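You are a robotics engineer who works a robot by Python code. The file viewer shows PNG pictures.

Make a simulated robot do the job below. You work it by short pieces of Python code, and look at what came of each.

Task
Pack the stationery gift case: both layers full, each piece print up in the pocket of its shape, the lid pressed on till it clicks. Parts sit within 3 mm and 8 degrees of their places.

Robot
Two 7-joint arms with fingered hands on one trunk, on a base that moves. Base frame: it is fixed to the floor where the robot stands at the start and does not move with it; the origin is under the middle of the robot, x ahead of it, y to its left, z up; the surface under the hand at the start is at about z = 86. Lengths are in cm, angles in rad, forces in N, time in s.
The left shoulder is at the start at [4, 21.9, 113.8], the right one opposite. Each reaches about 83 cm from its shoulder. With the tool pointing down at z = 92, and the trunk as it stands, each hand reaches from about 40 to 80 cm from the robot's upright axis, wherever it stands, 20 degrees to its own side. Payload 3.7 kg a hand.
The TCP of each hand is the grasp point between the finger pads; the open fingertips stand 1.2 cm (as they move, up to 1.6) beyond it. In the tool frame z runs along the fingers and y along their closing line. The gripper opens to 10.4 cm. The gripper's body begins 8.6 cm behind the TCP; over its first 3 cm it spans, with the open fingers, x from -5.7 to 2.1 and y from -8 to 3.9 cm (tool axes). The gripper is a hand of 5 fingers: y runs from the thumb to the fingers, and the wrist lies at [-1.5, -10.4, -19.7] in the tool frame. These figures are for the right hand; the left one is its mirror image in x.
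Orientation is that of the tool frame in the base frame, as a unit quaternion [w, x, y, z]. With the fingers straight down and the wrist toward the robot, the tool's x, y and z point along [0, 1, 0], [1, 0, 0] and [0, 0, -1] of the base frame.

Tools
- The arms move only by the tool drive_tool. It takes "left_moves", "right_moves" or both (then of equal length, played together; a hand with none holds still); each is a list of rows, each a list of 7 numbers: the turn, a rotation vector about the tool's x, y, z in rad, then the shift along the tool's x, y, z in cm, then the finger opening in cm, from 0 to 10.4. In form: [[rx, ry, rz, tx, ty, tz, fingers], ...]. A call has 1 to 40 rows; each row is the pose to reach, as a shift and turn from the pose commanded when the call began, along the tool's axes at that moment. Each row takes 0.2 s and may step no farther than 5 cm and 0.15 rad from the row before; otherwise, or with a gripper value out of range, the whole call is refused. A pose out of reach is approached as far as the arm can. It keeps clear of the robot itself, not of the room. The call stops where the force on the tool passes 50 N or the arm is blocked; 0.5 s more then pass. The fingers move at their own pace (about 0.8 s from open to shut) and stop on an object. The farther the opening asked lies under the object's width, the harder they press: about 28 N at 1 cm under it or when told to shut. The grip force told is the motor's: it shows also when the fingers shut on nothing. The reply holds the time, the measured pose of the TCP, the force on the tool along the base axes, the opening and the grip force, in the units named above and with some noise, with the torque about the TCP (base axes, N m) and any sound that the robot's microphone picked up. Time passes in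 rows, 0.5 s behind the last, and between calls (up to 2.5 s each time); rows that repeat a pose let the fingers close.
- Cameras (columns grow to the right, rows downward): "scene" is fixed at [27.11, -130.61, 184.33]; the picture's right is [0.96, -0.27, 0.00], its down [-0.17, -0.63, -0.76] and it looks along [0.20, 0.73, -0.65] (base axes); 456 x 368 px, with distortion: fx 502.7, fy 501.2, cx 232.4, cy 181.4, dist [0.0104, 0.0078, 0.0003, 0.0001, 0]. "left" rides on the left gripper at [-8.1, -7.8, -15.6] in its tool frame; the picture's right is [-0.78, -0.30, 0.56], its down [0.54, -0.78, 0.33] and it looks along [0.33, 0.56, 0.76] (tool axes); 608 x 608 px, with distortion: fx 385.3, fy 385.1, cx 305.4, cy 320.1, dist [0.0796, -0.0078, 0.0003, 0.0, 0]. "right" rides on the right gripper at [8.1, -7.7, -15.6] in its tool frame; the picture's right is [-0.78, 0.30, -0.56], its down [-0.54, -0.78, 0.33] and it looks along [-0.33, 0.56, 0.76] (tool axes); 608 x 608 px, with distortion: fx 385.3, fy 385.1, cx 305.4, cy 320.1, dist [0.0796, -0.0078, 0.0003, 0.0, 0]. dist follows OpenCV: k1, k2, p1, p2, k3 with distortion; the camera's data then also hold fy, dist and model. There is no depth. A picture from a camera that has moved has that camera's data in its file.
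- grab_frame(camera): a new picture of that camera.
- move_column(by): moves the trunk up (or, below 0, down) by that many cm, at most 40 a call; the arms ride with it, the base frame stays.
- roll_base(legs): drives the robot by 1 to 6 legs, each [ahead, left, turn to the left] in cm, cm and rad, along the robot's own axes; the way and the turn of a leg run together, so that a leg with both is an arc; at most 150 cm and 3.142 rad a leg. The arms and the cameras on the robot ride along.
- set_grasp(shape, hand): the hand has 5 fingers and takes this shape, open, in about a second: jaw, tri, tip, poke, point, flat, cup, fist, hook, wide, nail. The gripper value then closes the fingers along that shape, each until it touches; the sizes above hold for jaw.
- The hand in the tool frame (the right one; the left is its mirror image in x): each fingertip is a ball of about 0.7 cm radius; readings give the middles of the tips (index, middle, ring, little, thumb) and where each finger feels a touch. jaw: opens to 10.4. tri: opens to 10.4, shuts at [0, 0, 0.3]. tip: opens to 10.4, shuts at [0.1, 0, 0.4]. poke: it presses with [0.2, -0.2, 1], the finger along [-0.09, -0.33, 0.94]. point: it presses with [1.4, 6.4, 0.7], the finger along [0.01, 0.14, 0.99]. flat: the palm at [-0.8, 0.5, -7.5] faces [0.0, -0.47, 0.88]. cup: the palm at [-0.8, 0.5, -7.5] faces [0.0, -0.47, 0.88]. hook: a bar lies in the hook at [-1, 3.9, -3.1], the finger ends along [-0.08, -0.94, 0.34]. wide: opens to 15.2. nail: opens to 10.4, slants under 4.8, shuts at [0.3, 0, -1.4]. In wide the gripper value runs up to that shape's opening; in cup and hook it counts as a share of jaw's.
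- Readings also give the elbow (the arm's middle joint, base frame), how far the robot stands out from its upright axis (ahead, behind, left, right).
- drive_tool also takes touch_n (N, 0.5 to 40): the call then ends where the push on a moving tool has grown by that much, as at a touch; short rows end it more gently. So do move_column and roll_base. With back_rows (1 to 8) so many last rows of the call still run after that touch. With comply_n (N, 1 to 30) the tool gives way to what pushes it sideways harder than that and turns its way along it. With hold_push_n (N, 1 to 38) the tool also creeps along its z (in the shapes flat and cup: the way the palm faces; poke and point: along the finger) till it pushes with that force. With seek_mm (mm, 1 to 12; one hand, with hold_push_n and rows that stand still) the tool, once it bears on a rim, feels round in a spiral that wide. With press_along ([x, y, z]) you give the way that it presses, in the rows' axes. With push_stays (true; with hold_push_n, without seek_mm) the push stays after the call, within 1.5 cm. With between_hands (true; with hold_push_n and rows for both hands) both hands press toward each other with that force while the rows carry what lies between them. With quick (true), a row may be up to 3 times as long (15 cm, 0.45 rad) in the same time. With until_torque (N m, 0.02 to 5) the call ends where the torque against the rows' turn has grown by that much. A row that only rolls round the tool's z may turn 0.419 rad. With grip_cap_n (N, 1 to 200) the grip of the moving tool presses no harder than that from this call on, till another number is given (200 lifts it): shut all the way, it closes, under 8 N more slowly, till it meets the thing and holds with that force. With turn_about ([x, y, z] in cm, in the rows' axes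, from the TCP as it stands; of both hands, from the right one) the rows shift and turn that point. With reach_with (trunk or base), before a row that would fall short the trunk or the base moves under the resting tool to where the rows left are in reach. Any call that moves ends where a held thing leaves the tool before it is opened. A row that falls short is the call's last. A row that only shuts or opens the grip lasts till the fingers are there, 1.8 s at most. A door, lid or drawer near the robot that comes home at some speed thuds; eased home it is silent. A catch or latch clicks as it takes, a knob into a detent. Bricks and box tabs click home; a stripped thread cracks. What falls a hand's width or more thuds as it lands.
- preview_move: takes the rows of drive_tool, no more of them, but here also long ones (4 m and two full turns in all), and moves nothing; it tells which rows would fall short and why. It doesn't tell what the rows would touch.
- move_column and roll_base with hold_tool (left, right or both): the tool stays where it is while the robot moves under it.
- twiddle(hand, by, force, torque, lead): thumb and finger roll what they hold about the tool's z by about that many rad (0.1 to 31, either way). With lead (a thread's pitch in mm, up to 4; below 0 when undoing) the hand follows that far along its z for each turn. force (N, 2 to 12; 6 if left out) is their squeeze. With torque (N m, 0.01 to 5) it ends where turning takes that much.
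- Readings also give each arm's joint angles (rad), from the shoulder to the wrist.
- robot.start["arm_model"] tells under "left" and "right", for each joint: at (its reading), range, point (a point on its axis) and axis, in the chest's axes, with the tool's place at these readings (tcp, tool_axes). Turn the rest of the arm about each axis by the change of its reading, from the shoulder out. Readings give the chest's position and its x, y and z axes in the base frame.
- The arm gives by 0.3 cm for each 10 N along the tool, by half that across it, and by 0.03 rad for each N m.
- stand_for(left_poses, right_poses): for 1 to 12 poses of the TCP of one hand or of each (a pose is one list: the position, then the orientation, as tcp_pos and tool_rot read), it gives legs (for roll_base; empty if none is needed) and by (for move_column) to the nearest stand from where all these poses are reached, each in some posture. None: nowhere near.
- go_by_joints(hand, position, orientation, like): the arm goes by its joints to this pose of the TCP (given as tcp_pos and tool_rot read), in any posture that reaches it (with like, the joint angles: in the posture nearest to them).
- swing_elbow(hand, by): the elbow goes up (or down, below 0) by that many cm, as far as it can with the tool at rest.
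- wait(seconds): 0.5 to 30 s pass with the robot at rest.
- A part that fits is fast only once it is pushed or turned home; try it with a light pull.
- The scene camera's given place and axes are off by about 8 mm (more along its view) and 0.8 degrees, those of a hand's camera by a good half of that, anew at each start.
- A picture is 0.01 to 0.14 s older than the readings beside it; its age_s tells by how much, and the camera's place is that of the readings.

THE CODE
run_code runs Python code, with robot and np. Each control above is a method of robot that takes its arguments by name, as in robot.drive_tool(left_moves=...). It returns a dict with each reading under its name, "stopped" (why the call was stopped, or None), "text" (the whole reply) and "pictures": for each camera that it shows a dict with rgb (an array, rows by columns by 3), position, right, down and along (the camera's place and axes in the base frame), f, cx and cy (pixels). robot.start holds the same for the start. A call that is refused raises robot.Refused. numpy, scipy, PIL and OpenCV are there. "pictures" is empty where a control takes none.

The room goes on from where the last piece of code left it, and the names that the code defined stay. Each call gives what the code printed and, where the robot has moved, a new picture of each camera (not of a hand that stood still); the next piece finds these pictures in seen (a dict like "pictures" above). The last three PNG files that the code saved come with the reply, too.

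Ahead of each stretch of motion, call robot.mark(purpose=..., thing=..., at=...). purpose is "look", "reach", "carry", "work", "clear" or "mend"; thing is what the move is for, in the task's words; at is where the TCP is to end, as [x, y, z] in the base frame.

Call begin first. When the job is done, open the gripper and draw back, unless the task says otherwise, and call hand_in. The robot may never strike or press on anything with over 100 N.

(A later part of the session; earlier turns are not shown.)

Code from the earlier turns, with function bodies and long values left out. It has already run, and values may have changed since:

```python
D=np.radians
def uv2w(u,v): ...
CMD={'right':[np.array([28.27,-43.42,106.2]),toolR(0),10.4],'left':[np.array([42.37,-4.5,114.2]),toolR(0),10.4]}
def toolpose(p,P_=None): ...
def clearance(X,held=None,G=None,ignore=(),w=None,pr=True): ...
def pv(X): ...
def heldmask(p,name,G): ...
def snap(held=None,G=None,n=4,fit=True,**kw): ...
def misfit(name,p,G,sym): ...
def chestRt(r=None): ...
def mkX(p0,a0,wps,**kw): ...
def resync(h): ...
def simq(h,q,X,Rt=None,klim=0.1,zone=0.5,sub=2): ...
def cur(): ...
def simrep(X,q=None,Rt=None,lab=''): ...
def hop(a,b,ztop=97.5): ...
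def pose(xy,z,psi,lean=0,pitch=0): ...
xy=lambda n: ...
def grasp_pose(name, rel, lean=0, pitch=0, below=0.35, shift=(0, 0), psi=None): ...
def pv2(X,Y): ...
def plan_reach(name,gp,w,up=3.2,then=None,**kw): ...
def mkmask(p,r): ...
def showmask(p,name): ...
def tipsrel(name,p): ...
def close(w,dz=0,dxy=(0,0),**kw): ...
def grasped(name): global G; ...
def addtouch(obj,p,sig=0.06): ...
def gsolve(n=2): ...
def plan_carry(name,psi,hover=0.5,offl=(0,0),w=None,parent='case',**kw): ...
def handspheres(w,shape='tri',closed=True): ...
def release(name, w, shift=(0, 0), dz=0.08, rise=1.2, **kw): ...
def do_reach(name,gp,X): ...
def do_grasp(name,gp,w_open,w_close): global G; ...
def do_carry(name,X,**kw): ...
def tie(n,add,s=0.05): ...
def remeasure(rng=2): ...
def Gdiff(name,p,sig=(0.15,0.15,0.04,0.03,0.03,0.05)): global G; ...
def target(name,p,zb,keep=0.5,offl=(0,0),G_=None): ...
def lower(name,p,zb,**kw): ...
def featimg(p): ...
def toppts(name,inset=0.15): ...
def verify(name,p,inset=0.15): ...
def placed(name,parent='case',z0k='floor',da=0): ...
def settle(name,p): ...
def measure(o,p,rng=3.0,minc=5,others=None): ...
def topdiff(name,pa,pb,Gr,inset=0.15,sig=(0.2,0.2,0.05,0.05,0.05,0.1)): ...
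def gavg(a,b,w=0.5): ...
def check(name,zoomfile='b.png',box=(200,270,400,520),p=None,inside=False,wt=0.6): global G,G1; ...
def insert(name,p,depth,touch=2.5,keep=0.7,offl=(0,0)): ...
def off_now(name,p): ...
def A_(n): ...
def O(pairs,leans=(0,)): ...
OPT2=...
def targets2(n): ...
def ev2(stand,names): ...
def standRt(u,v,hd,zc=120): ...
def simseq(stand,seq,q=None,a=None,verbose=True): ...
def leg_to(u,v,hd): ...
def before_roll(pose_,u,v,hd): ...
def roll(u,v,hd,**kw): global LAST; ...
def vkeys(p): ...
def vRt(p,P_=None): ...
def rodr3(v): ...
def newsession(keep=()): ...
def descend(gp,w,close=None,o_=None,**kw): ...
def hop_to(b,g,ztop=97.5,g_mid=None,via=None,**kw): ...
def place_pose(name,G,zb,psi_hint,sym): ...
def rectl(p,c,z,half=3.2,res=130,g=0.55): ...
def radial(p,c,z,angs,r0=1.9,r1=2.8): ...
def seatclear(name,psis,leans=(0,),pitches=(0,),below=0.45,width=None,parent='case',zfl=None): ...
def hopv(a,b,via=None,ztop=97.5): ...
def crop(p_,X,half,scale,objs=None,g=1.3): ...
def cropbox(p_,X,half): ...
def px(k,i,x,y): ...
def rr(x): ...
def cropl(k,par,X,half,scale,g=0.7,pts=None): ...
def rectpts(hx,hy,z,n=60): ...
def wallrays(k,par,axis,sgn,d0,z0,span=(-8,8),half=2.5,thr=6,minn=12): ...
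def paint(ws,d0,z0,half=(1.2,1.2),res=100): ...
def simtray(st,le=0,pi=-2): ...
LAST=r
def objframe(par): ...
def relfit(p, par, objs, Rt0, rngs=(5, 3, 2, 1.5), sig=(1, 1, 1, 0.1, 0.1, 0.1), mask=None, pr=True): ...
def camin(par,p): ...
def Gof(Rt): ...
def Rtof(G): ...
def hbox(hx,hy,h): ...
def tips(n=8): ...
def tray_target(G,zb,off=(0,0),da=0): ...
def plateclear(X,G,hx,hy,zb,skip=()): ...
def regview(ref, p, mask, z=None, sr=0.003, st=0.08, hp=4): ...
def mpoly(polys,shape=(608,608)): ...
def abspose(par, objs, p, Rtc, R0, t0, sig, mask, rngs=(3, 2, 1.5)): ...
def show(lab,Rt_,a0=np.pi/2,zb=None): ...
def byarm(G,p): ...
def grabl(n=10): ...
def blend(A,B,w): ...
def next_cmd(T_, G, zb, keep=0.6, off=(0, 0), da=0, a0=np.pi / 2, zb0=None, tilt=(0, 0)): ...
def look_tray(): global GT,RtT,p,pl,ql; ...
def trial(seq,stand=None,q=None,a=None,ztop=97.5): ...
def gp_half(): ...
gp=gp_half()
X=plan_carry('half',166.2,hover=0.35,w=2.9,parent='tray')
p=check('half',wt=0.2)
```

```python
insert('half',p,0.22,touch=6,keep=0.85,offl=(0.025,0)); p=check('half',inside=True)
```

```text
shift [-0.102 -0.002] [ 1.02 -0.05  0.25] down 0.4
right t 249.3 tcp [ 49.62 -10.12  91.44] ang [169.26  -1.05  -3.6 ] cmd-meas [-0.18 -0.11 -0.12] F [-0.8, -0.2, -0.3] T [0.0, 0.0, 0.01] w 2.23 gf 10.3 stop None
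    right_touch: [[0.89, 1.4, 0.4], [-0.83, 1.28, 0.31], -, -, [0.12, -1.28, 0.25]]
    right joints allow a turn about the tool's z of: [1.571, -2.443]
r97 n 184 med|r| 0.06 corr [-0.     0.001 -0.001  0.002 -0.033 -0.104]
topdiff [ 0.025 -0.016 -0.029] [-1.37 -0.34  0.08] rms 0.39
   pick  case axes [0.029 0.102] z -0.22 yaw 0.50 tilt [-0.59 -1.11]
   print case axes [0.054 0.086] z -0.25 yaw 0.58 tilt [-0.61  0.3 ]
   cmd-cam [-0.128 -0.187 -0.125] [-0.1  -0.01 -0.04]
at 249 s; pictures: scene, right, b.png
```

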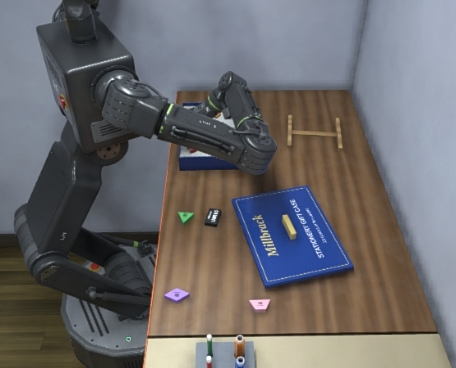

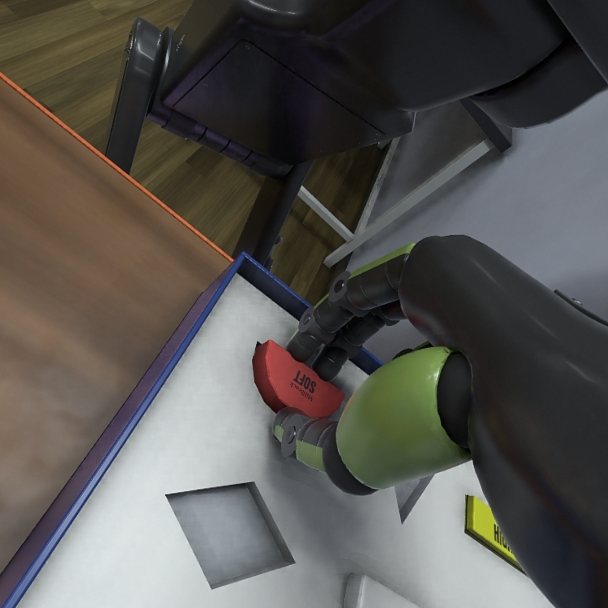

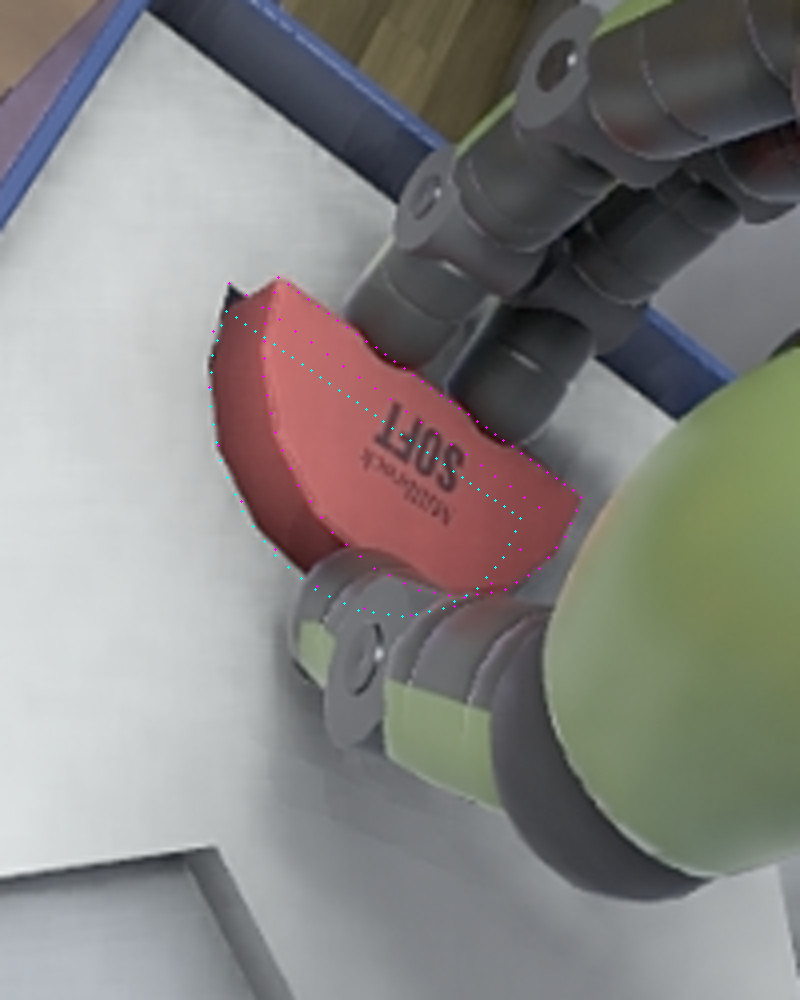

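```python
release('half',3.2,rise=2.0,dz=0.0,shift=(-0.02,-0.02),parent='tray',z0k='tfloor'); p=snap(); settle('half',p)
def pk_world(n):
    return xy('p_'+n),91.5
OPT2['tri']=[(7.7,-13.7,0),(7.7,106.3,0),(127.7,106.3,0),(127.7,-13.7,0)]
OPT2['rhomb']=[(48,-44.6,0),(48,135.4,0),(109.8,17.2,0),(109.8,197.2,0),(-70.2,17.2,0)]
OPT2['trap']=[(76.6,-13.7,0),(-103.4,166.3,0)]
OPT2['leads']=[(-28,-13.7,0),(-28,166.3,0),(152,166.3,0),(62,76.3,0)]
OPT2['lid']=[(-0.8,-13.6,0),(-0.8,166.4,0)]
names=['leads','tri','trap','rhomb','lid']
for st in [(23,-2.5,14),(14,-6,10),(14,-2,5),(12,-4,0),(10,-6,10),(16,0,0),(12,0,-5),(10,-10,5)]:
    Rb,tb=standRt(*st); o=ev2((tb[0],tb[1],D(st[2]),120),names)
    print(st,{n:[x[:3] for x in o[n][:2]] for n in names})
```

```text
right t 251.8 tcp [ 49.37 -10.21  93.48] ang [169.33  -1.05  -3.6 ] cmd-meas [ 0.05 -0.04 -0.16] F [1.1, -1.2, -0.2] T [0.04, 0.01, 0.02] w 3.25 gf 0.1 stop None
    right joints allow a turn about the tool's z of: [1.396, -2.443]
r98 n 209 med|r| 0.09 corr [-0.     0.    -0.    -0.07   0.017 -0.071]
verify half xyz [ 0.1   0.   -0.07] tilt,yaw [-0.8 -1.3  0.8] rms 0.49
half@      x -8.94 y 6.31 a -90.2 h 1.25 dims [5.13 2.55]
p_half     x -8.93 y 6.39 a -90.0 h 3.95 dims [5.4  2.78]
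Traceback (most recent call last):
  File "code158", line 11, in <module>
    Rb,tb=standRt(*st); o=ev2((tb[0],tb[1],D(st[2]),120),names)
          ~~~~~~~^^^^^
  File "code64", line 3, in standRt
    xy_=uv2w(u,v); return Rz(D(hd)),np.r_[xy_+R2(D(hd))@[0.8,0.1],zc]
  File "code14", line 3, in uv2w
    def uv2w(u,v): return R2(TA)@np.array([u,v])
                          ~~^^^^
  File "code6", line 22, in R2
    def R2(a): return np.array([[np.cos(a),-np.sin(a)],[np.sin(a),np.cos(a)]])
                                 ~~~~~~^^^
ValueError: setting an array element with a sequence. The requested array has an inhomogeneous shape after 2 dimensions. The detected shape was (2, 3) + inhomogeneous part.
at 252 s; pictures: scene, right, b.png
```

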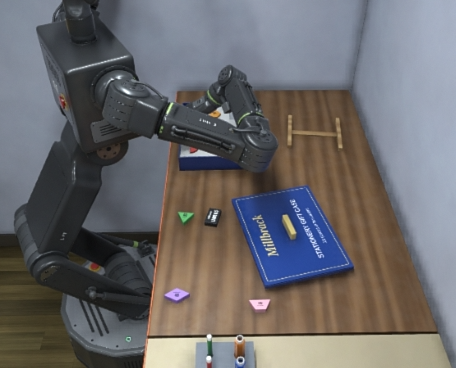

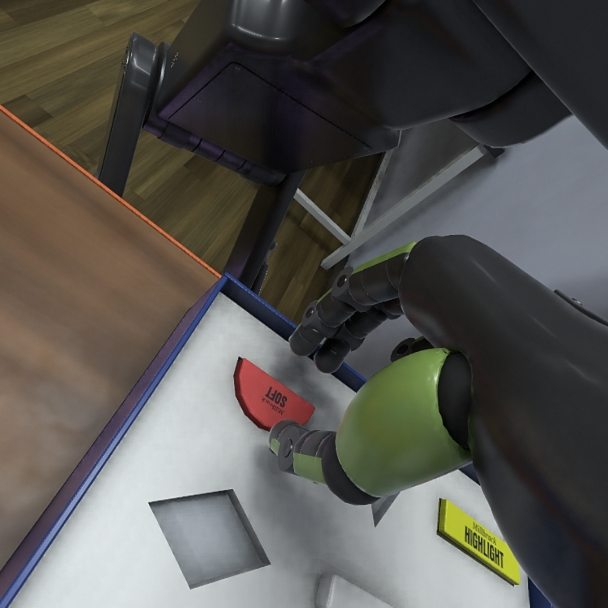

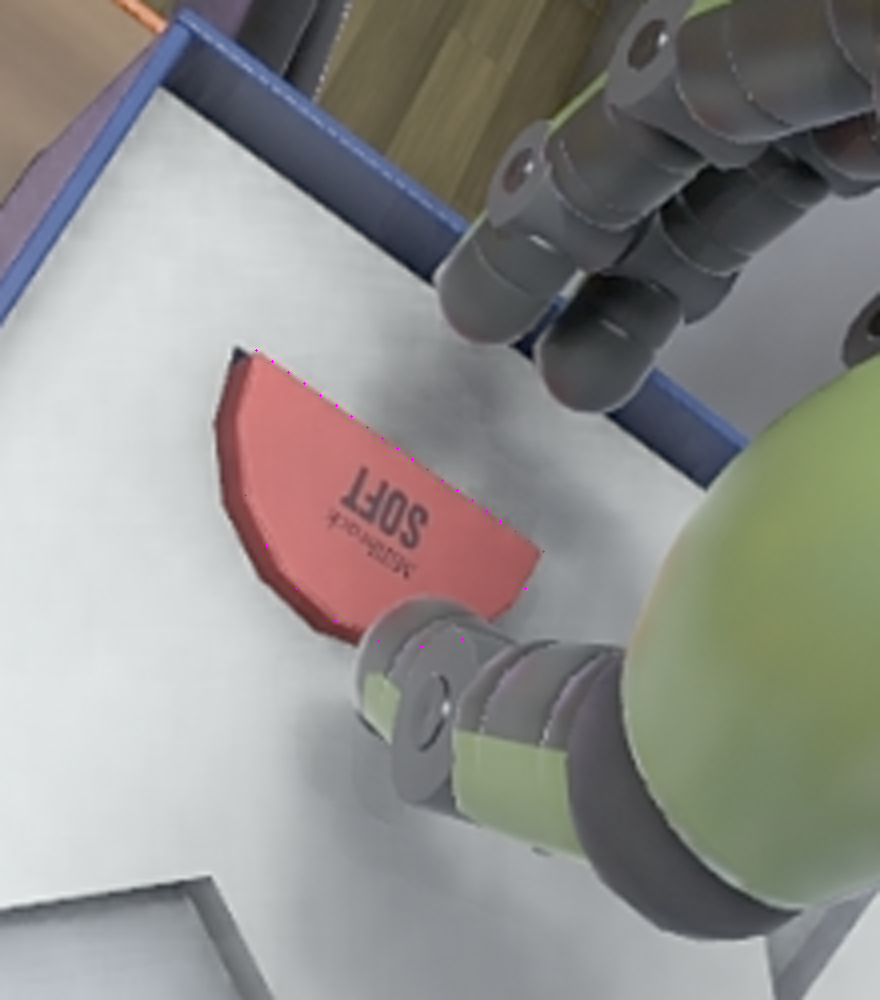

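```python
TA=D(-15); print(uv2w(23,-2.5))
import types,dis
mine={'TA','TL','TT','TB','TP','GT','ST','G2','T','Rt','Sp','UP','obs','pts','cand','names','px','rr','crop','show','blend','paint','tips','hbox','trial','byarm','camin','Gof','Rtof'}
def gl(co):
    s={i.argval for i in dis.get_instructions(co) if i.opname=='LOAD_GLOBAL'}
    for c_ in co.co_consts:
        if isinstance(c_,types.CodeType): s|=gl(c_)
    return s
for k,f in list(globals().items()):
    if isinstance(f,types.FunctionType) and f.__globals__ is globals():
        u=gl(f.__code__)&mine
        if u: print(k,f.__code__.co_filename,u)
names=['leads','tri','trap','rhomb','lid']
for st in [(23,-2.5,14),(14,-6,10),(14,-2,5),(12,-4,0),(10,-6,10),(16,0,0),(12,0,-5),(10,-10,5)]:
    Rb,tb=standRt(*st); o=ev2((tb[0],tb[1],D(st[2]),120),names)
    print(st,{n:[x[:3] for x in o[n][:2]] for n in names})
```

```text
[21.569 -8.368]
uv2w code14 {'TA'}
rr code110 {'obs', 'px'}
tray_target code123 {'TB'}
show code125 {'TB'}
next_cmd code127 {'TB'}
look_tray code127 {'byarm', 'GT', 'TP', 'blend', 'show', 'Gof'}
(23, -2.5, 14) {'leads': [(0.36, 152, 166.3), (0.14, 62, 76.3)], 'tri': [(0.12, 127.7, 106.3), (0.12, 127.7, -13.7)], 'trap': [(0.57, -103.4, 166.3), (0.24, 76.6, -13.7)], 'rhomb': [(0.51, 109.8, 197.2), (0.17, 48, 135.4)], 'lid': [(0.43, -0.8, 166.4), (0.33, -0.8, -13.6)]}
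(14, -6, 10) {'leads': [(0.37, 62, 76.3), (-1.0, 152, 166.3)], 'tri': [(0.41, 127.7, 106.3), (0.41, 127.7, -13.7)], 'trap': [(0.45, 76.6, -13.7), (0.26, -103.4, 166.3)], 'rhomb': [(0.41, 109.8, 197.2), (0.28, 109.8, 17.2)], 'lid': [(0.52, -0.8, -13.6), (0.47, -0.8, 166.4)]}
(14, -2, 5) {'leads': [(0.46, 62, 76.3), (-1.0, 152, 166.3)], 'tri': [(0.49, 127.7, 106.3), (0.44, 127.7, -13.7)], 'trap': [(0.29, -103.4, 166.3), (-1, 76.6, -13.7)], 'rhomb': [(0.41, 109.8, 197.2), (0.36, 48, 135.4)], 'lid': [(0.49, -0.8, -13.6), (0.46, -0.8, 166.4)]}
(12, -4, 0) {'leads': [(0.47, 62, 76.3), (0.16, -28, -13.7)], 'tri': [(0.61, 127.7, 106.3), (0.41, 127.7, -13.7)], 'trap': [(-1, 76.6, -13.7), (-1.0, -103.4, 166.3)], 'rhomb': [(0.43, 48, 135.4), (0.43, 48, -44.6)], 'lid': [(0.5, -0.8, -13.6), (0.27, -0.8, 166.4)]}
(10, -6, 10) {'leads': [(0.51, 62, 76.3), (0.12, -28, -13.7)], 'tri': [(0.56, 127.7, 106.3), (0.51, 127.7, -13.7)], 'trap': [(-1, 76.6, -13.7), (-1.0, -103.4, 166.3)], 'rhomb': [(0.39, 109.8, 17.2), (0.34, 109.8, 197.2)], 'lid': [(0.54, -0.8, -13.6), (0.39, -0.8, 166.4)]}
(16, 0, 0) {'leads': [(0.47, 62, 76.3), (-1.0, 152, 166.3)], 'tri': [(0.49, 127.7, 106.3), (0.41, 127.7, -13.7)], 'trap': [(0.34, -103.4, 166.3), (-1, 76.6, -13.7)], 'rhomb': [(0.42, 109.8, 197.2), (0.35, 48, 135.4)], 'lid': [(0.5, -0.8, -13.6), (0.49, -0.8, 166.4)]}
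(12, 0, -5) {'leads': [(0.47, 62, 76.3), (0.22, -28, -13.7)], 'tri': [(0.62, 127.7, 106.3), (0.43, 127.7, -13.7)], 'trap': [(-1, 76.6, -13.7), (-1.0, -103.4, 166.3)], 'rhomb': [(0.5, 48, 135.4), (0.43, 48, -44.6)], 'lid': [(0.51, -0.8, -13.6), (0.28, -0.8, 166.4)]}
(10, -10, 5) {'leads': [(0.34, 62, 76.3), (0.14, -28, -13.7)], 'tri': [(0.61, 127.7, 106.3), (0.39, 127.7, -13.7)], 'trap': [(0.3, 76.6, -13.7), (-1.0, -103.4, 166.3)], 'rhomb': [(0.43, 48, 135.4), (0.43, 48, -44.6)], 'lid': [(0.46, -0.8, -13.6), (-1.0, -0.8, 166.4)]}
at 252 s; pictures: none, as the robot has not moved
```

```python
def gp_leads():
    g=grasp_pose('leads',270,0,-2,below=0.26); return g
gp=gp_leads(); print(np.degrees(gp[3:]))
X=plan_reach('leads',gp,4.7,then=pose(xy('p_leads'),91.5,166.3,0,-2))
p=do_reach('leads',gp,X); print(CMD['right'][0]-toolpose(p)[0])
```

```text
[152.022   0.     -2.   ]
clear [('tri', (0.49, 12.0, [-0.8, 3.7, -0.4])), ('leads', (0.64, 12.0, [-0.8, 3.0, 0.4])), ('half@', (1.68, 0.0, [0.0, -2.3, 0.3])), ('case', (1.8, 0.0, [-0.8, 2.3, 0.4]))]
reach end q [ 0.97  1.63 -1.38  2.15  2.02 -1.46 -2.01] elbow [ 39. -59. 121.] lowest [ 59. -41. 111.] margin 0.24 j4 row 5 q2max 1.65 err 0.00
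carry end q [ 1.34  0.06 -1.45  0.85  1.98 -1.7  -1.85] elbow [ 61. -21. 113.] lowest [ 61. -21. 113.] margin 0.29 j6 row 13 q2max 1.61 err 0.00
preview every row is in reach
right t 255.0 tcp [ 48.55 -37.34  90.85] ang [152.    -0.16  -2.04] cmd-meas [-0.11 -0.09 -0.07] F [-0.8, -0.1, -0.5] T [0.01, -0.01, -0.02] w 4.58 gf 0.1 stop None
    right joints allow a turn about the tool's z of: [1.92, -1.571]
[0.922, 1.632, -1.323, 2.157, 2.028, -1.461, -2.002] [38.65, -59.58, 120.99]
r99 n 252 med|r| 0.43 corr [-0.001  0.     0.    -0.069  0.063 -0.015]
leads      x 48.40 y -37.40 a -118.1 h 1.29 dims [5.5  3.35]
[-0.106 -0.088 -0.055]
at 255 s; pictures: scene, right, a.png
```

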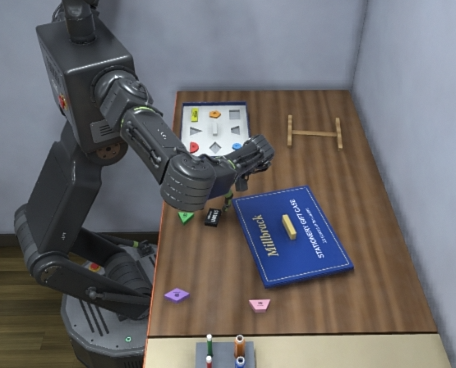

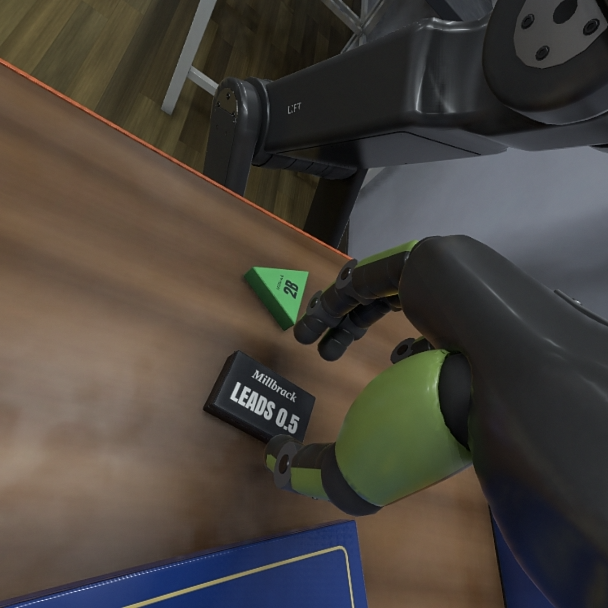

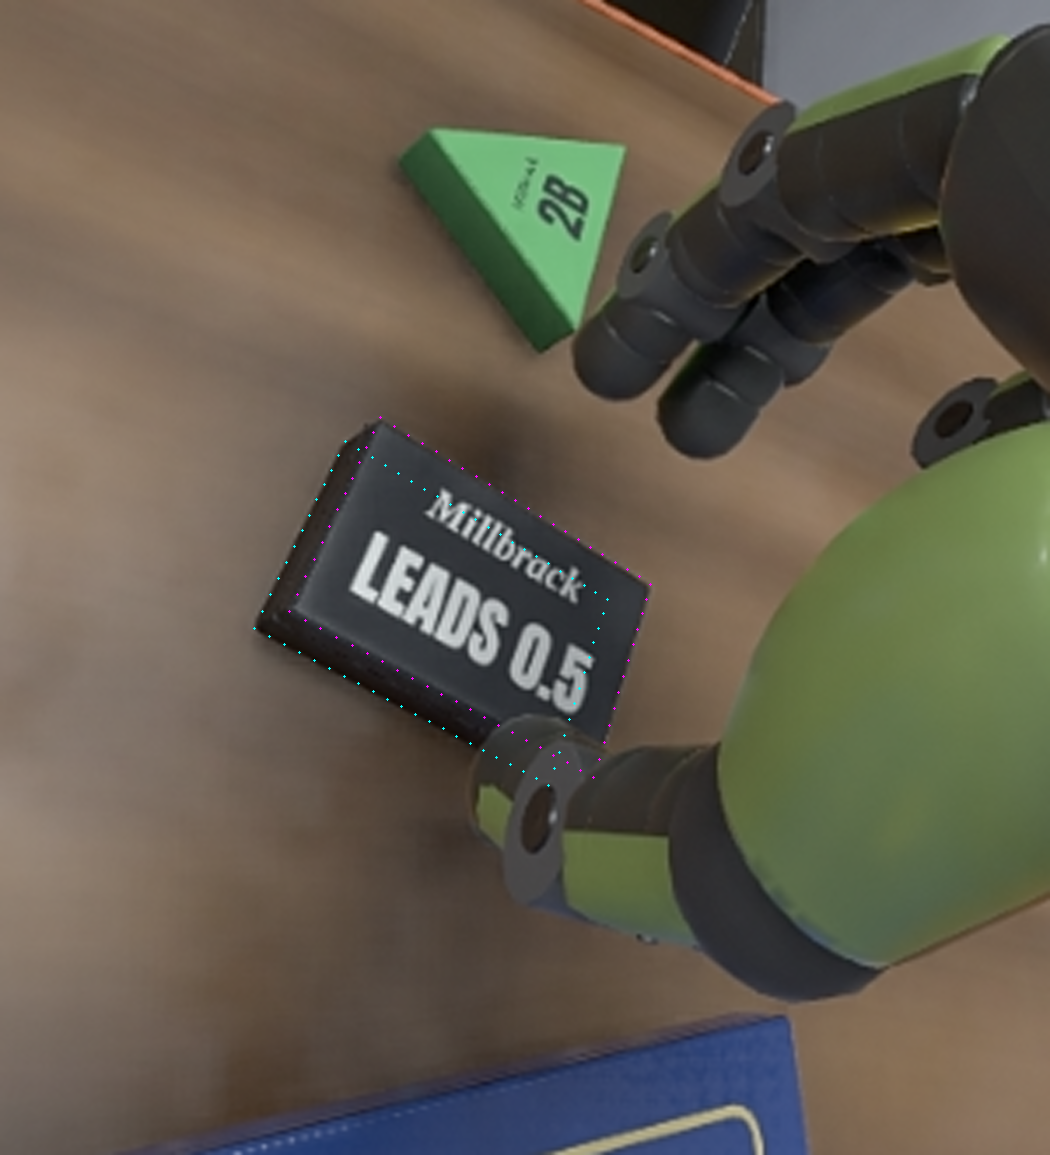

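```python
gp=gp_leads(); gp[:2]+=[-0.03,-0.06]
pg=do_grasp('leads',gp,4.35,2.2)
X=plan_carry('leads',166.3,hover=0.35,w=3.7,parent='tray')
```

```text
right t 257.4 tcp [ 48.57 -37.35  87.74] ang [152.    -0.16  -2.04] cmd-meas [-0.17 -0.13 -0.16] F [-0.4, -0.5, 0.3] T [-0.01, 0.01, 0.01] w 3.09 gf 9.4 stop None
    right_mean force: [-0.2, -0.18, 0.4]
    right_touch: [[0.92, 1.71, 0.43], [-0.97, 1.68, 0.36], -, -, [0.0, -1.64, 0.25]]
    right joints allow a turn about the tool's z of: [1.92, -1.745]
r100 n 204 med|r| 0.31 corr [-0.001  0.001  0.     0.007  0.045  0.005]
leads      x 48.39 y -37.40 a -118.1 h 1.29 dims [5.5  3.35]
leads_g    x 48.46 y -37.40 a -119.4 h 1.29 dims [5.5  3.35]
G [ 0.049 -0.02   1.602] tips [[0.84, -2.15, -0.03], [-0.91, -2.22, -0.04], [-0.1, 2.3, -0.11]]
touch res [-0.    0.01 -0.01]
target [66.354  4.11  92.104] [167.468  -0.143  -1.967] 16
clear [('case', (0.56, 16.0, [0.0, -2.8, -0.1])), ('tri', (0.9, 0.0, [-0.8, 3.4, -0.6])), ('pent@', (1.65, 16.0, [-0.8, 2.6, 0.4]))]
seated: clear [('case', (0.18, 1.0, [0.0, -3.0, -0.5])), ('pent@', (1.24, 0.0, [-0.8, 3.2, -0.4]))]
carry end q [ 1.34  0.05 -1.42  0.84  1.96 -1.73 -1.86] elbow [ 61. -21. 113.] lowest [ 60. -40. 113.] margin 0.26 j6 row 13 q2max 1.61 err 0.00
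preview every row is in reach
at 257 s; pictures: scene, right, a.png
```

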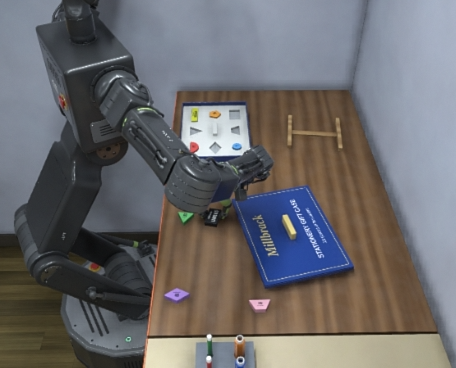

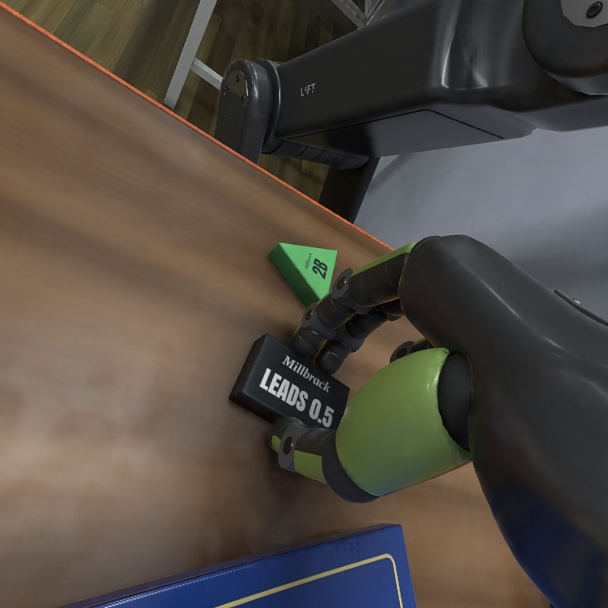

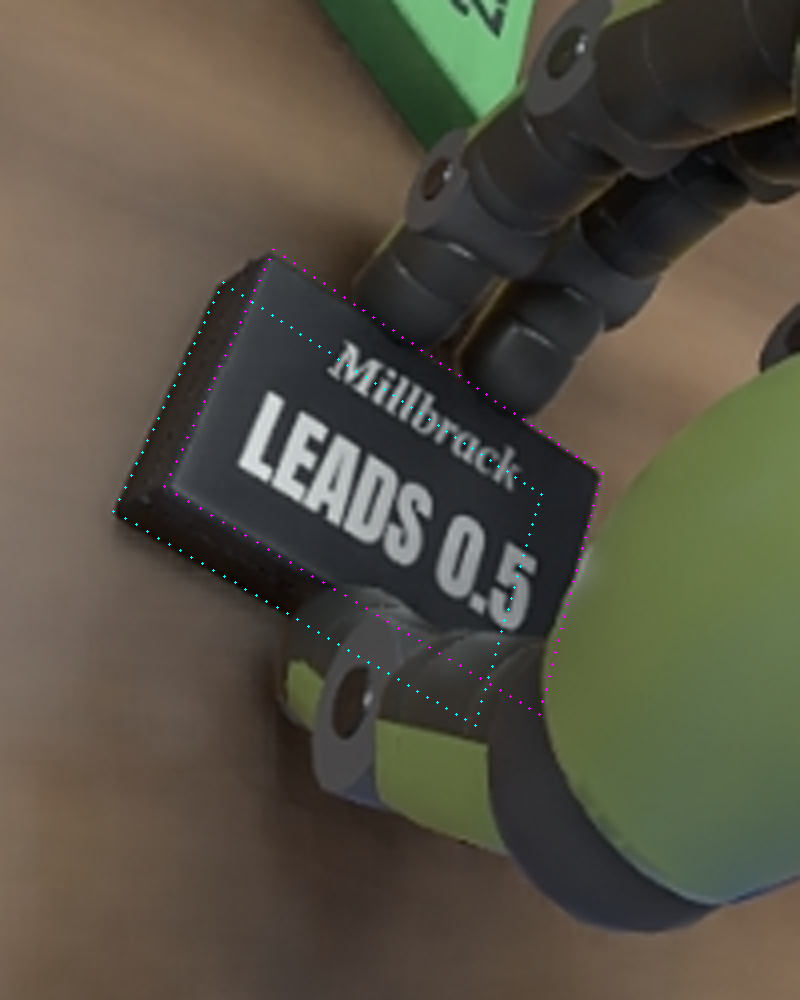

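```python
p=do_carry('leads',X,wt=0.8)
```

```text
right t 261.6 tcp [66.37  4.26 92.26] ang [167.33  -0.18  -2.06] cmd-meas [-0.02 -0.15 -0.16] F [-0.2, 0.4, -0.8] T [0.0, -0.01, -0.02] w 2.94 gf 10.0 stop None
    right_touch: [[0.88, 1.65, 0.34], [-0.87, 1.57, 0.43], -, -, [-0.02, -1.81, 0.3]]
    right joints allow a turn about the tool's z of: [4.538, -1.222]
[1.312, 0.047, -1.349, 0.857, 1.894, -1.756, -1.838] [60.61, -20.92, 113.13]
r101 n 475 med|r| 0.08 corr [ 0.     0.     0.     0.079  0.017 -0.055]
topdiff [-0.032  0.026 -0.044] [-0.43  0.44  0.26] rms 0.16
inhand leads d [0.014 0.048 0.021] [ 1.65 -0.38  0.56] n 97 med 0.30
inhand leads d [0.018 0.087 0.009] [1.39 1.35 0.15] n 101 med 0.09
   pick  case axes [-0.005  0.217] z 0.49 yaw -0.21 tilt [0.06 0.01]
   print case axes [0.021 0.249] z 0.45 yaw 0.05 tilt [ 0.36 -0.52]
   edge  case axes [0.035 0.213] z 0.48 yaw -0.60 tilt [-0.11 -1.73]
   cmd-cam [-0.048 -0.209 -0.139] [ 0.21 -0.03  0.05]
p_leads    x 8.92 y -6.60 a 0.0 h 3.95 dims [5.79 3.59]
at 262 s; pictures: scene, right, b.png
```

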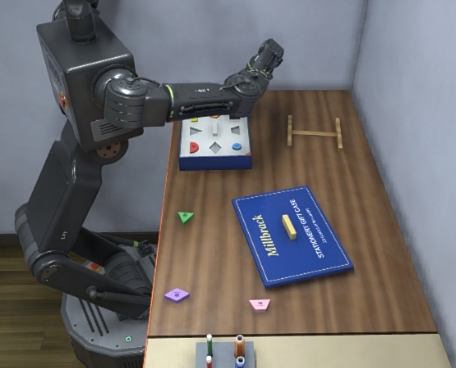

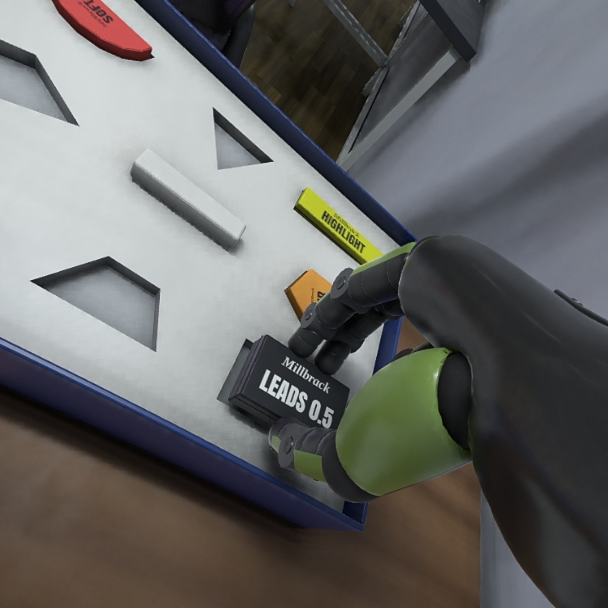

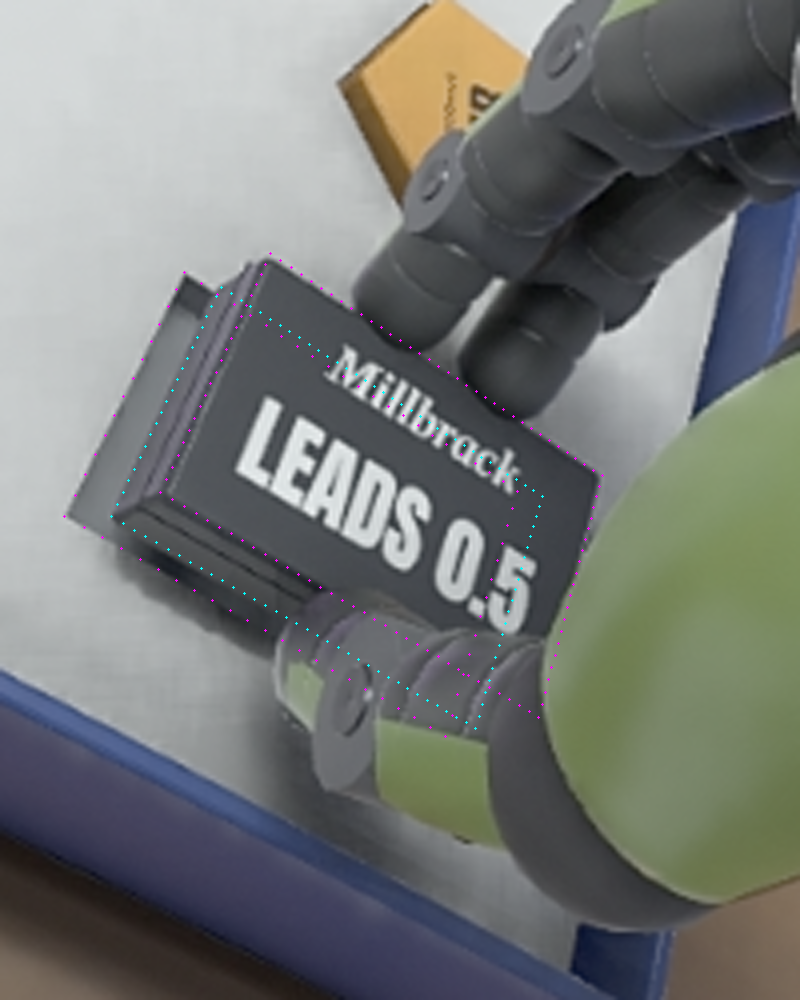

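```python
p=check('leads',p=p,wt=0.7)
lower('leads',p,0.16,keep=0.7); p=check('leads',wt=0.7)
```

```text
topdiff [-0.032  0.026 -0.044] [-0.43  0.44  0.26] rms 0.16
inhand leads d [0.014 0.048 0.021] [ 1.65 -0.38  0.56] n 97 med 0.30
inhand leads d [0.018 0.087 0.009] [1.39 1.35 0.15] n 101 med 0.09
   pick  case axes [-0.005  0.217] z 0.49 yaw -0.21 tilt [0.06 0.01]
   print case axes [0.021 0.249] z 0.45 yaw 0.05 tilt [ 0.36 -0.52]
   edge  case axes [0.035 0.213] z 0.48 yaw -0.60 tilt [-0.11 -1.73]
   cmd-cam [-0.048 -0.209 -0.139] [ 0.21 -0.03  0.05]
to [66.281  3.972 91.849] [167.401   0.696  -1.607]
right t 262.6 tcp [66.32  3.98 91.87] ang [167.35   1.    -1.68] cmd-meas [-0.04 -0.01 -0.02] F [0.0, -0.5, 0.9] T [0.0, 0.02, -0.01] w 2.94 gf 10.3 stop None
    right_touch: [[0.92, 1.7, 0.41], [-0.87, 1.58, 0.46], -, -, [-0.06, -1.83, 0.29]]
    right joints allow a turn about the tool's z of: [4.538, -1.222]
r102 n 435 med|r| 0.08 corr [-0.001  0.    -0.001 -0.136 -0.128  0.016]
topdiff [-0.026  0.03  -0.035] [-0.42  0.38  0.28] rms 0.17
inhand leads d [0.014 0.048 0.021] [ 1.65 -0.37  0.56] n 97 med 0.30
inhand leads d [0.026 0.088 0.01 ] [1.4  1.17 0.23] n 104 med 0.13
   pick  case axes [ 0.078 -0.073] z 0.18 yaw -0.13 tilt [-0.04  1.05]
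   print case axes [ 0.109 -0.048] z 0.14 yaw 0.15 tilt [0.27 0.58]
   edge  case axes [ 0.118 -0.086] z 0.17 yaw -0.44 tilt [-0.17 -0.51]
   cmd-cam [-0.133 -0.084 -0.078] [ 0.06 -0.18  0.09]
at 263 s; pictures: scene, right, b.png
```

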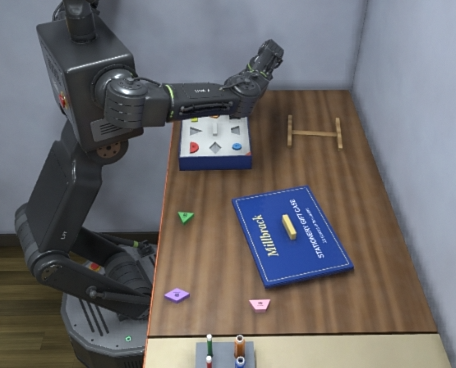

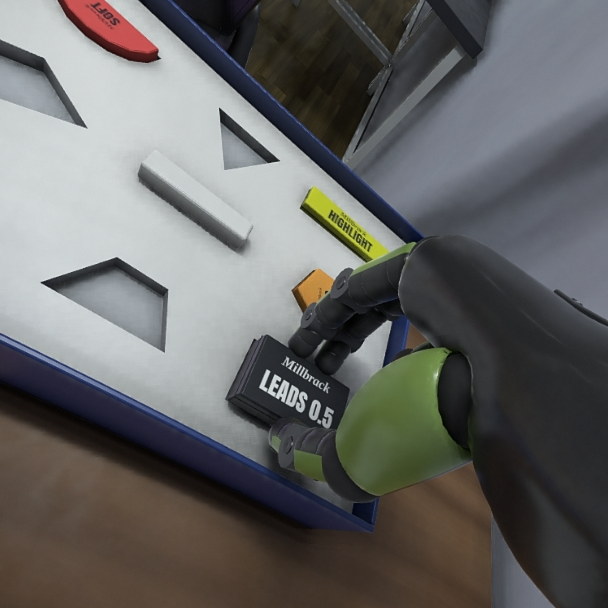

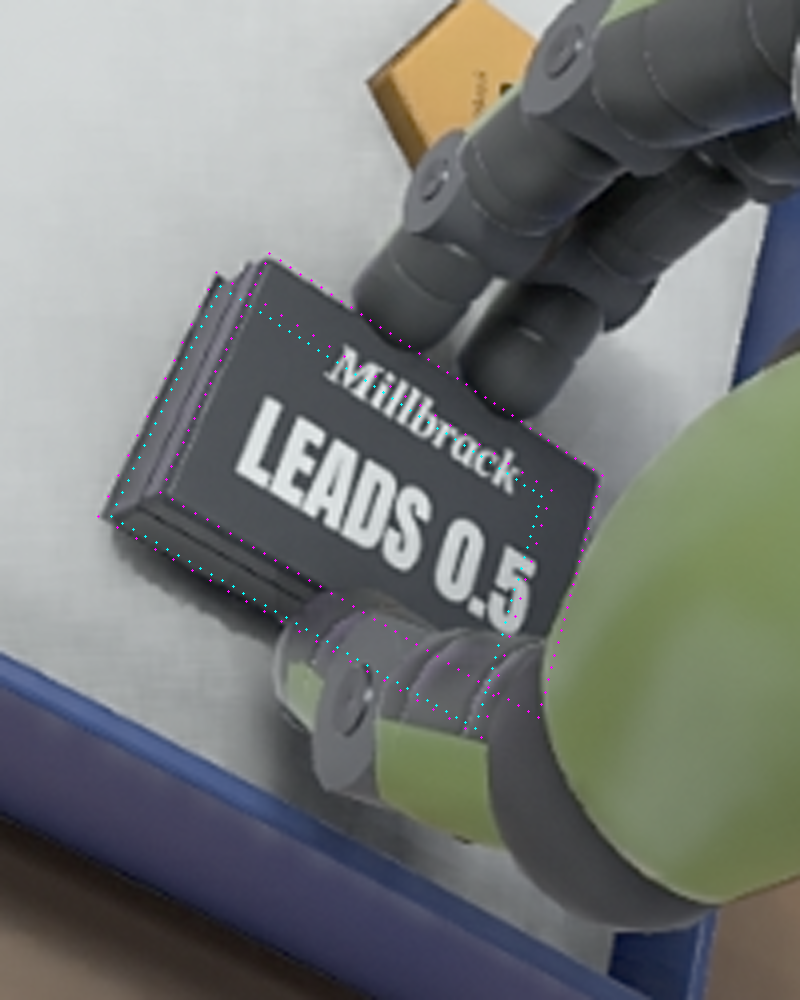

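```python
insert('leads',p,0.28,touch=6,keep=1.0,offl=(0.02,-0.05)); p=check('leads',inside=True)
```

```text
shift [-0.091  0.024] [-0.01 -0.19  0.04] down 0.43
right t 264.3 tcp [66.16  3.99 91.41] ang [167.35   0.52  -1.74] cmd-meas [0.03 0.01 0.01] F [0.2, 1.8, 1.8] T [-0.01, 0.02, -0.04] w 3.08 gf 10.1 stop None
    right_touch: [[0.83, 1.59, 0.43], [-0.9, 1.58, 0.4], -, -, [-0.09, -1.79, 0.25]]
    right joints allow a turn about the tool's z of: [4.538, -1.222]
r103 n 434 med|r| 0.07 corr [-0.001 -0.001  0.002 -0.012 -0.074 -0.046]
topdiff [-0.082  0.024 -0.021] [-0.47 -1.13  0.93] rms 0.17
   pick  case axes [-0.087 -0.105] z -0.26 yaw -0.15 tilt [-0.03  0.69]
   print case axes [-0.063 -0.024] z -0.29 yaw 0.79 tilt [0.69 1.68]
   cmd-cam [-0.057 -0.062 -0.063] [ 0.06 -0.01  0.22]
at 264 s; pictures: scene, right, b.png
```

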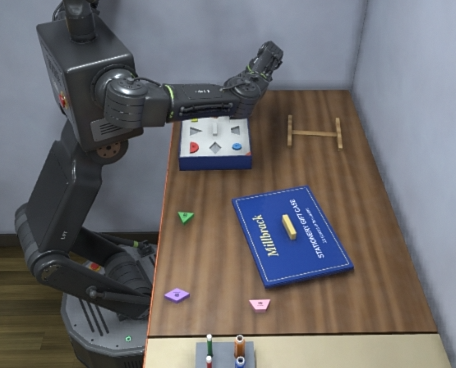

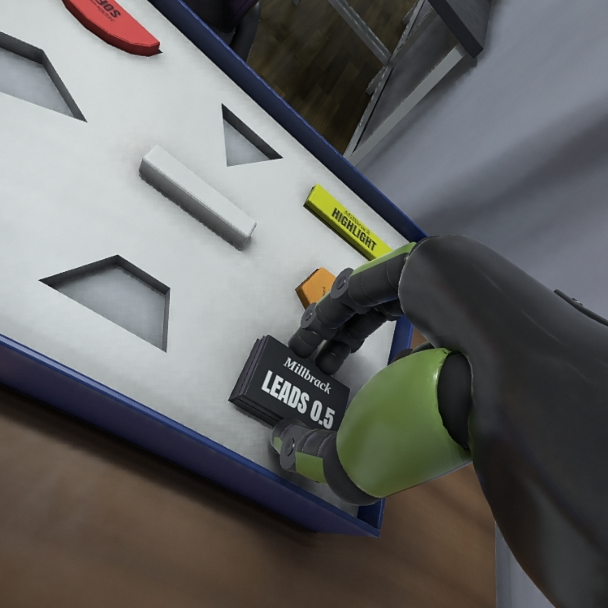

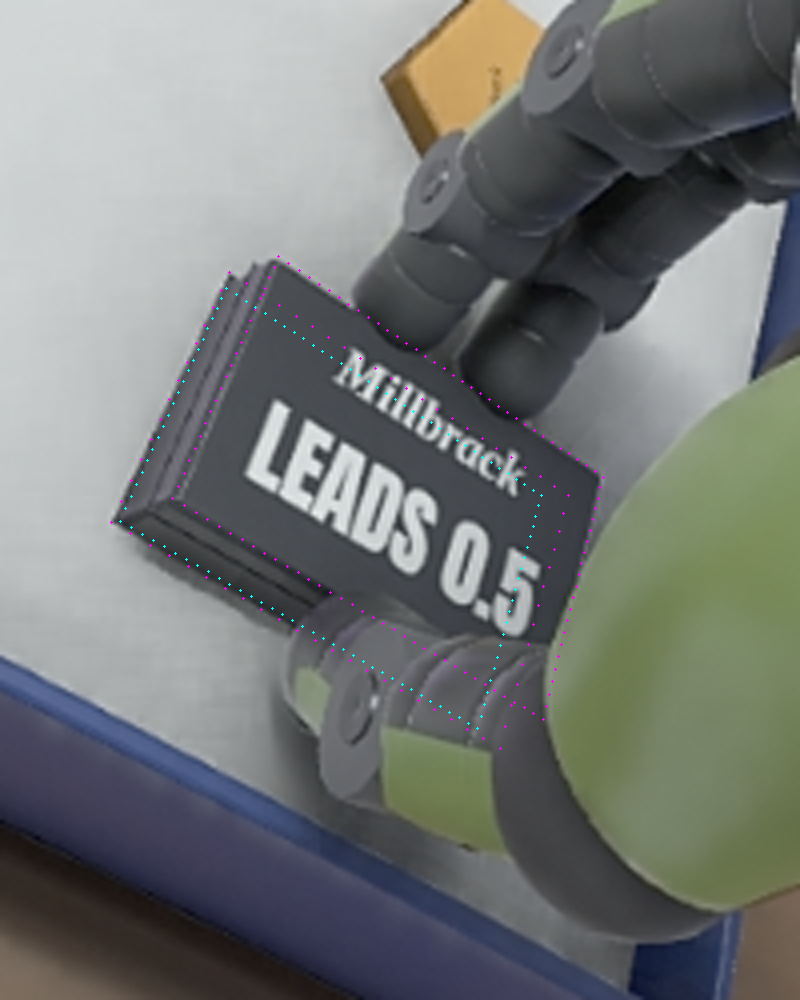

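```python
release('leads',3.7,rise=2.0,dz=0.06,shift=(-0.02,0.05),parent='tray',z0k='tfloor'); p=snap(); settle('leads',p)
def trial2(st,seq):
    Rt=standRt(*st); q=np.array(LAST['right_joint angles'])
    n,pa,pb=seq[0]; b=before_roll(pose(xy(n),94,pa),*st); X=hop_to(b,4.0); q=simrep(np.r_[[cur()],X],lab='pre         '); a=pose(xy(n),94,pa)
    for i,(n,pa,pb) in enumerate(seq):
        b=pose(xy(n),87.6 if n!='lid' else 90.5,pa); c=pose(xy('p_'+n) if n!='lid' else xy('case'),91.5 if n!='lid' else 93.7,pb)
        q=simrep(hop(a,b) if i else np.linspace(a,b,4),q,Rt,lab='%-6s pick %4d'%(n,pa)); q=simrep(hop(b,c),q,Rt,lab='%-6s place%4d'%(n,pb)); a=c
for st in [(14,-6,10),(13,-8,7)]:
    print(st); trial2(st,[('tri',127.7,106.3),('rhomb',109.8,17.2),('trap',76.6,-13.7),('lid',-0.8,-13.6)])
    trial2(st,[('tri',127.7,106.3),('rhomb',48,135.4),('trap',76.6,-13.7)])
```

```text
right t 266.6 tcp [66.17  4.12 93.43] ang [167.35   0.52  -1.74] cmd-meas [ 0.01 -0.07  0.05] F [1.0, 0.7, -0.1] T [-0.01, 0.04, -0.01] w 3.62 gf 0.2 stop None
    right joints allow a turn about the tool's z of: [4.538, -1.222]
r104 n 433 med|r| 0.08 corr [-0.001  0.001  0.002  0.045 -0.024  0.034]
verify leads xyz [-0.05 -0.1  -0.11] tilt,yaw [ 0.2  0.4 -1.1] rms 0.19
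leads@     x 8.95 y -6.55 a 179.0 h 1.30 dims [5.49 3.34]
p_leads    x 8.93 y -6.61 a 0.0 h 3.95 dims [5.79 3.59]
(14, -6, 10)
pre          end q [ 1.1   1.58 -1.36  2.16  2.1  -1.33 -1.61] elbow [ 40. -59. 120.] lowest [ 61. -22. 114.] margin 0.25 j6 row 0 q2max 1.58 err 0.00
tri    pick  127 end q [ 1.    1.54 -1.46  2.11  2.01 -1.19 -1.71] elbow [ 28. -61. 119.] lowest [ 28. -61. 119.] margin 0.35 j4 row 0 q2max 1.59 err 0.00
tri    place 106 end q [ 1.24  0.54 -1.45  1.8   1.6  -1.01 -0.53] elbow [ 49. -40. 111.] lowest [ 49. -40. 111.] margin 0.30 j4 row 4 q2max 1.56 err 0.00
rhomb  pick  109 end q [ 1.15  1.96 -1.8   1.6   2.27 -1.39 -2.39] elbow [ 16. -61. 124.] lowest [ 49. -40. 112.] margin 0.23 j4 row 8 q2max 2.05 err 0.00
rhomb  place  17 end q [ 0.94  0.7  -1.21  2.23  0.53 -1.57  1.2 ] elbow [ 44. -45. 106.] lowest [ 44. -45. 106.] margin 0.02 j4 row 11 q2max 2.09 err 0.00
trap   pick   76 end q [ 0.92  1.46 -1.43  0.71  2.51 -1.51 -2.12] elbow [ 30. -60. 117.] lowest [ 44. -45. 106.] margin 0.13 j4 row 4 q2max 1.85 err 0.00
trap   place -13 end q [ 1.1   0.29 -1.28  1.7   0.48 -1.81  1.57] elbow [ 49. -32. 107.] lowest [ 49. -32. 107.] margin 0.17 j6 row 18 q2max 1.81 err 0.00
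lid    pick    0 end q [ 0.89  1.52 -1.19  1.78  1.07 -0.73  0.68] elbow [ 29. -60. 119.] lowest [ 49. -32. 107.] margin 0.16 j6 row 1 q2max 1.53 err 0.00
lid    place -13 end q [ 1.21  0.26 -1.41  1.88  0.62 -1.94  1.81] elbow [ 50. -31. 109.] lowest [ 50. -31. 109.] margin 0.04 j6 row 13 q2max 1.53 err 0.00
pre          end q [ 1.1   1.58 -1.36  2.16  2.1  -1.33 -1.61] elbow [ 40. -59. 120.] lowest [ 61. -22. 114.] margin 0.25 j6 row 0 q2max 1.58 err 0.00
tri    pick  127 end q [ 1.    1.54 -1.46  2.11  2.01 -1.19 -1.71] elbow [ 28. -61. 119.] lowest [ 28. -61. 119.] margin 0.35 j4 row 0 q2max 1.59 err 0.00
tri    place 106 end q [ 1.24  0.54 -1.45  1.8   1.6  -1.01 -0.53] elbow [ 49. -40. 111.] lowest [ 49. -40. 111.] margin 0.30 j4 row 4 q2max 1.56 err 0.00
rhomb  pick   48 end q [ 1.45  2.3  -1.99  1.78  2.31 -0.95 -1.62] elbow [  5. -58. 122.] lowest [ 49. -40. 112.] margin 0.06 j4 row 9 q2max 2.36 err 0.00
rhomb  place 135 end q [ 1.27  0.65 -1.42  1.56  1.97 -1.38 -1.36] elbow [ 48. -43. 113.] lowest [ 48. -43. 113.] margin 0.24 j2 row 2 q2max 2.33 err 0.00
trap   pick   76 end q [ 1.01  1.46 -1.54  0.71  2.54 -1.51 -2.13] elbow [ 30. -60. 117.] lowest [ 48. -43. 113.] margin 0.33 j5 row 18 q2max 1.65 err 0.00
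trap   place -13 end q [ 1.16  0.31 -1.36  1.7   0.55 -1.77  1.63] elbow [ 50. -33. 108.] lowest [ 50. -33. 108.] margin 0.21 j6 row 18 q2max 1.80 err 0.00
(13, -8, 7)
pre          end q [ 1.13  1.41 -1.33  2.1   2.07 -1.37 -1.53] elbow [ 44. -57. 118.] lowest [ 61. -22. 114.] margin 0.25 j6 row 0 q2max 1.41 err 0.00
tri    pick  127 end q [ 1.02  1.39 -1.42  2.05  1.98 -1.24 -1.63] elbow [ 28. -62. 116.] lowest [ 28. -62. 116.] margin 0.41 j4 row 0 q2max 1.43 err 0.00
tri    place 106 end q [ 1.27  0.41 -1.46  1.66  1.64 -1.03 -0.6 ] elbow [ 47. -39. 111.] lowest [ 47. -39. 111.] margin 0.38 j4 row 3 q2max 1.40 err 0.00
rhomb  pick  109 end q [ 1.09  1.86 -1.69  1.63  2.26 -1.37 -2.3 ] elbow [ 15. -63. 123.] lowest [ 48. -39. 112.] margin 0.30 j4 row 9 q2max 1.93 err 0.00
rhomb  place  17 end q [ 1.05  0.6  -1.32  2.11  0.57 -1.52  1.21] elbow [ 44. -45. 107.] lowest [ 44. -45. 107.] margin 0.09 j4 row 11 q2max 1.96 err 0.00
trap   pick   76 end q [ 0.95  1.38 -1.31  0.74  2.36 -1.51 -2.02] elbow [ 28. -62. 116.] lowest [ 44. -45. 108.] margin 0.23 j4 row 4 q2max 1.70 err 0.00
trap   place -13 end q [ 1.19  0.18 -1.38  1.54  0.55 -1.71  1.58] elbow [ 48. -32. 109.] lowest [ 48. -32. 109.] margin 0.27 j6 row 18 q2max 1.66 err 0.00
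lid    pick    0 end q [ 1.05  1.37 -1.28  1.72  1.04 -0.81  0.68] elbow [ 29. -61. 117.] lowest [ 48. -32. 110.] margin 0.26 j6 row 2 q2max 1.38 err 0.00
lid    place -13 end q [ 1.29  0.16 -1.48  1.73  0.67 -1.84  1.8 ] elbow [ 48. -31. 112.] lowest [ 48. -31. 112.] margin 0.13 j6 row 13 q2max 1.38 err 0.00
pre          end q [ 1.13  1.41 -1.33  2.1   2.07 -1.37 -1.53] elbow [ 44. -57. 118.] lowest [ 61. -22. 114.] margin 0.25 j6 row 0 q2max 1.41 err 0.00
tri    pick  127 end q [ 1.02  1.39 -1.42  2.05  1.98 -1.24 -1.63] elbow [ 28. -62. 116.] lowest [ 28. -62. 116.] margin 0.41 j4 row 0 q2max 1.43 err 0.00
tri    place 106 end q [ 1.27  0.41 -1.46  1.66  1.64 -1.03 -0.6 ] elbow [ 47. -39. 111.] lowest [ 47. -39. 111.] margin 0.38 j4 row 3 q2max 1.40 err 0.00
rhomb  pick   48 end q [ 1.41  2.19 -1.96  1.84  2.29 -0.87 -1.54] elbow [  4. -61. 122.] lowest [ 48. -40. 112.] margin 0.11 j4 row 9 q2max 2.24 err 0.00
rhomb  place 135 end q [ 1.31  0.5  -1.45  1.4   1.98 -1.4  -1.41] elbow [ 47. -42. 113.] lowest [ 47. -42. 113.] margin 0.33 j4 row 7 q2max 2.22 err 0.00
trap   pick   76 end q [ 1.06  1.38 -1.46  0.74  2.42 -1.5  -2.03] elbow [ 28. -62. 116.] lowest [ 47. -42. 113.] margin 0.44 j5 row 18 q2max 1.53 err 0.00
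trap   place -13 end q [ 1.26  0.19 -1.46  1.54  0.62 -1.67  1.64] elbow [ 48. -32. 111.] lowest [ 48. -32. 111.] margin 0.31 j6 row 18 q2max 1.66 err 0.00
at 267 s; pictures: scene, right, b.png
```

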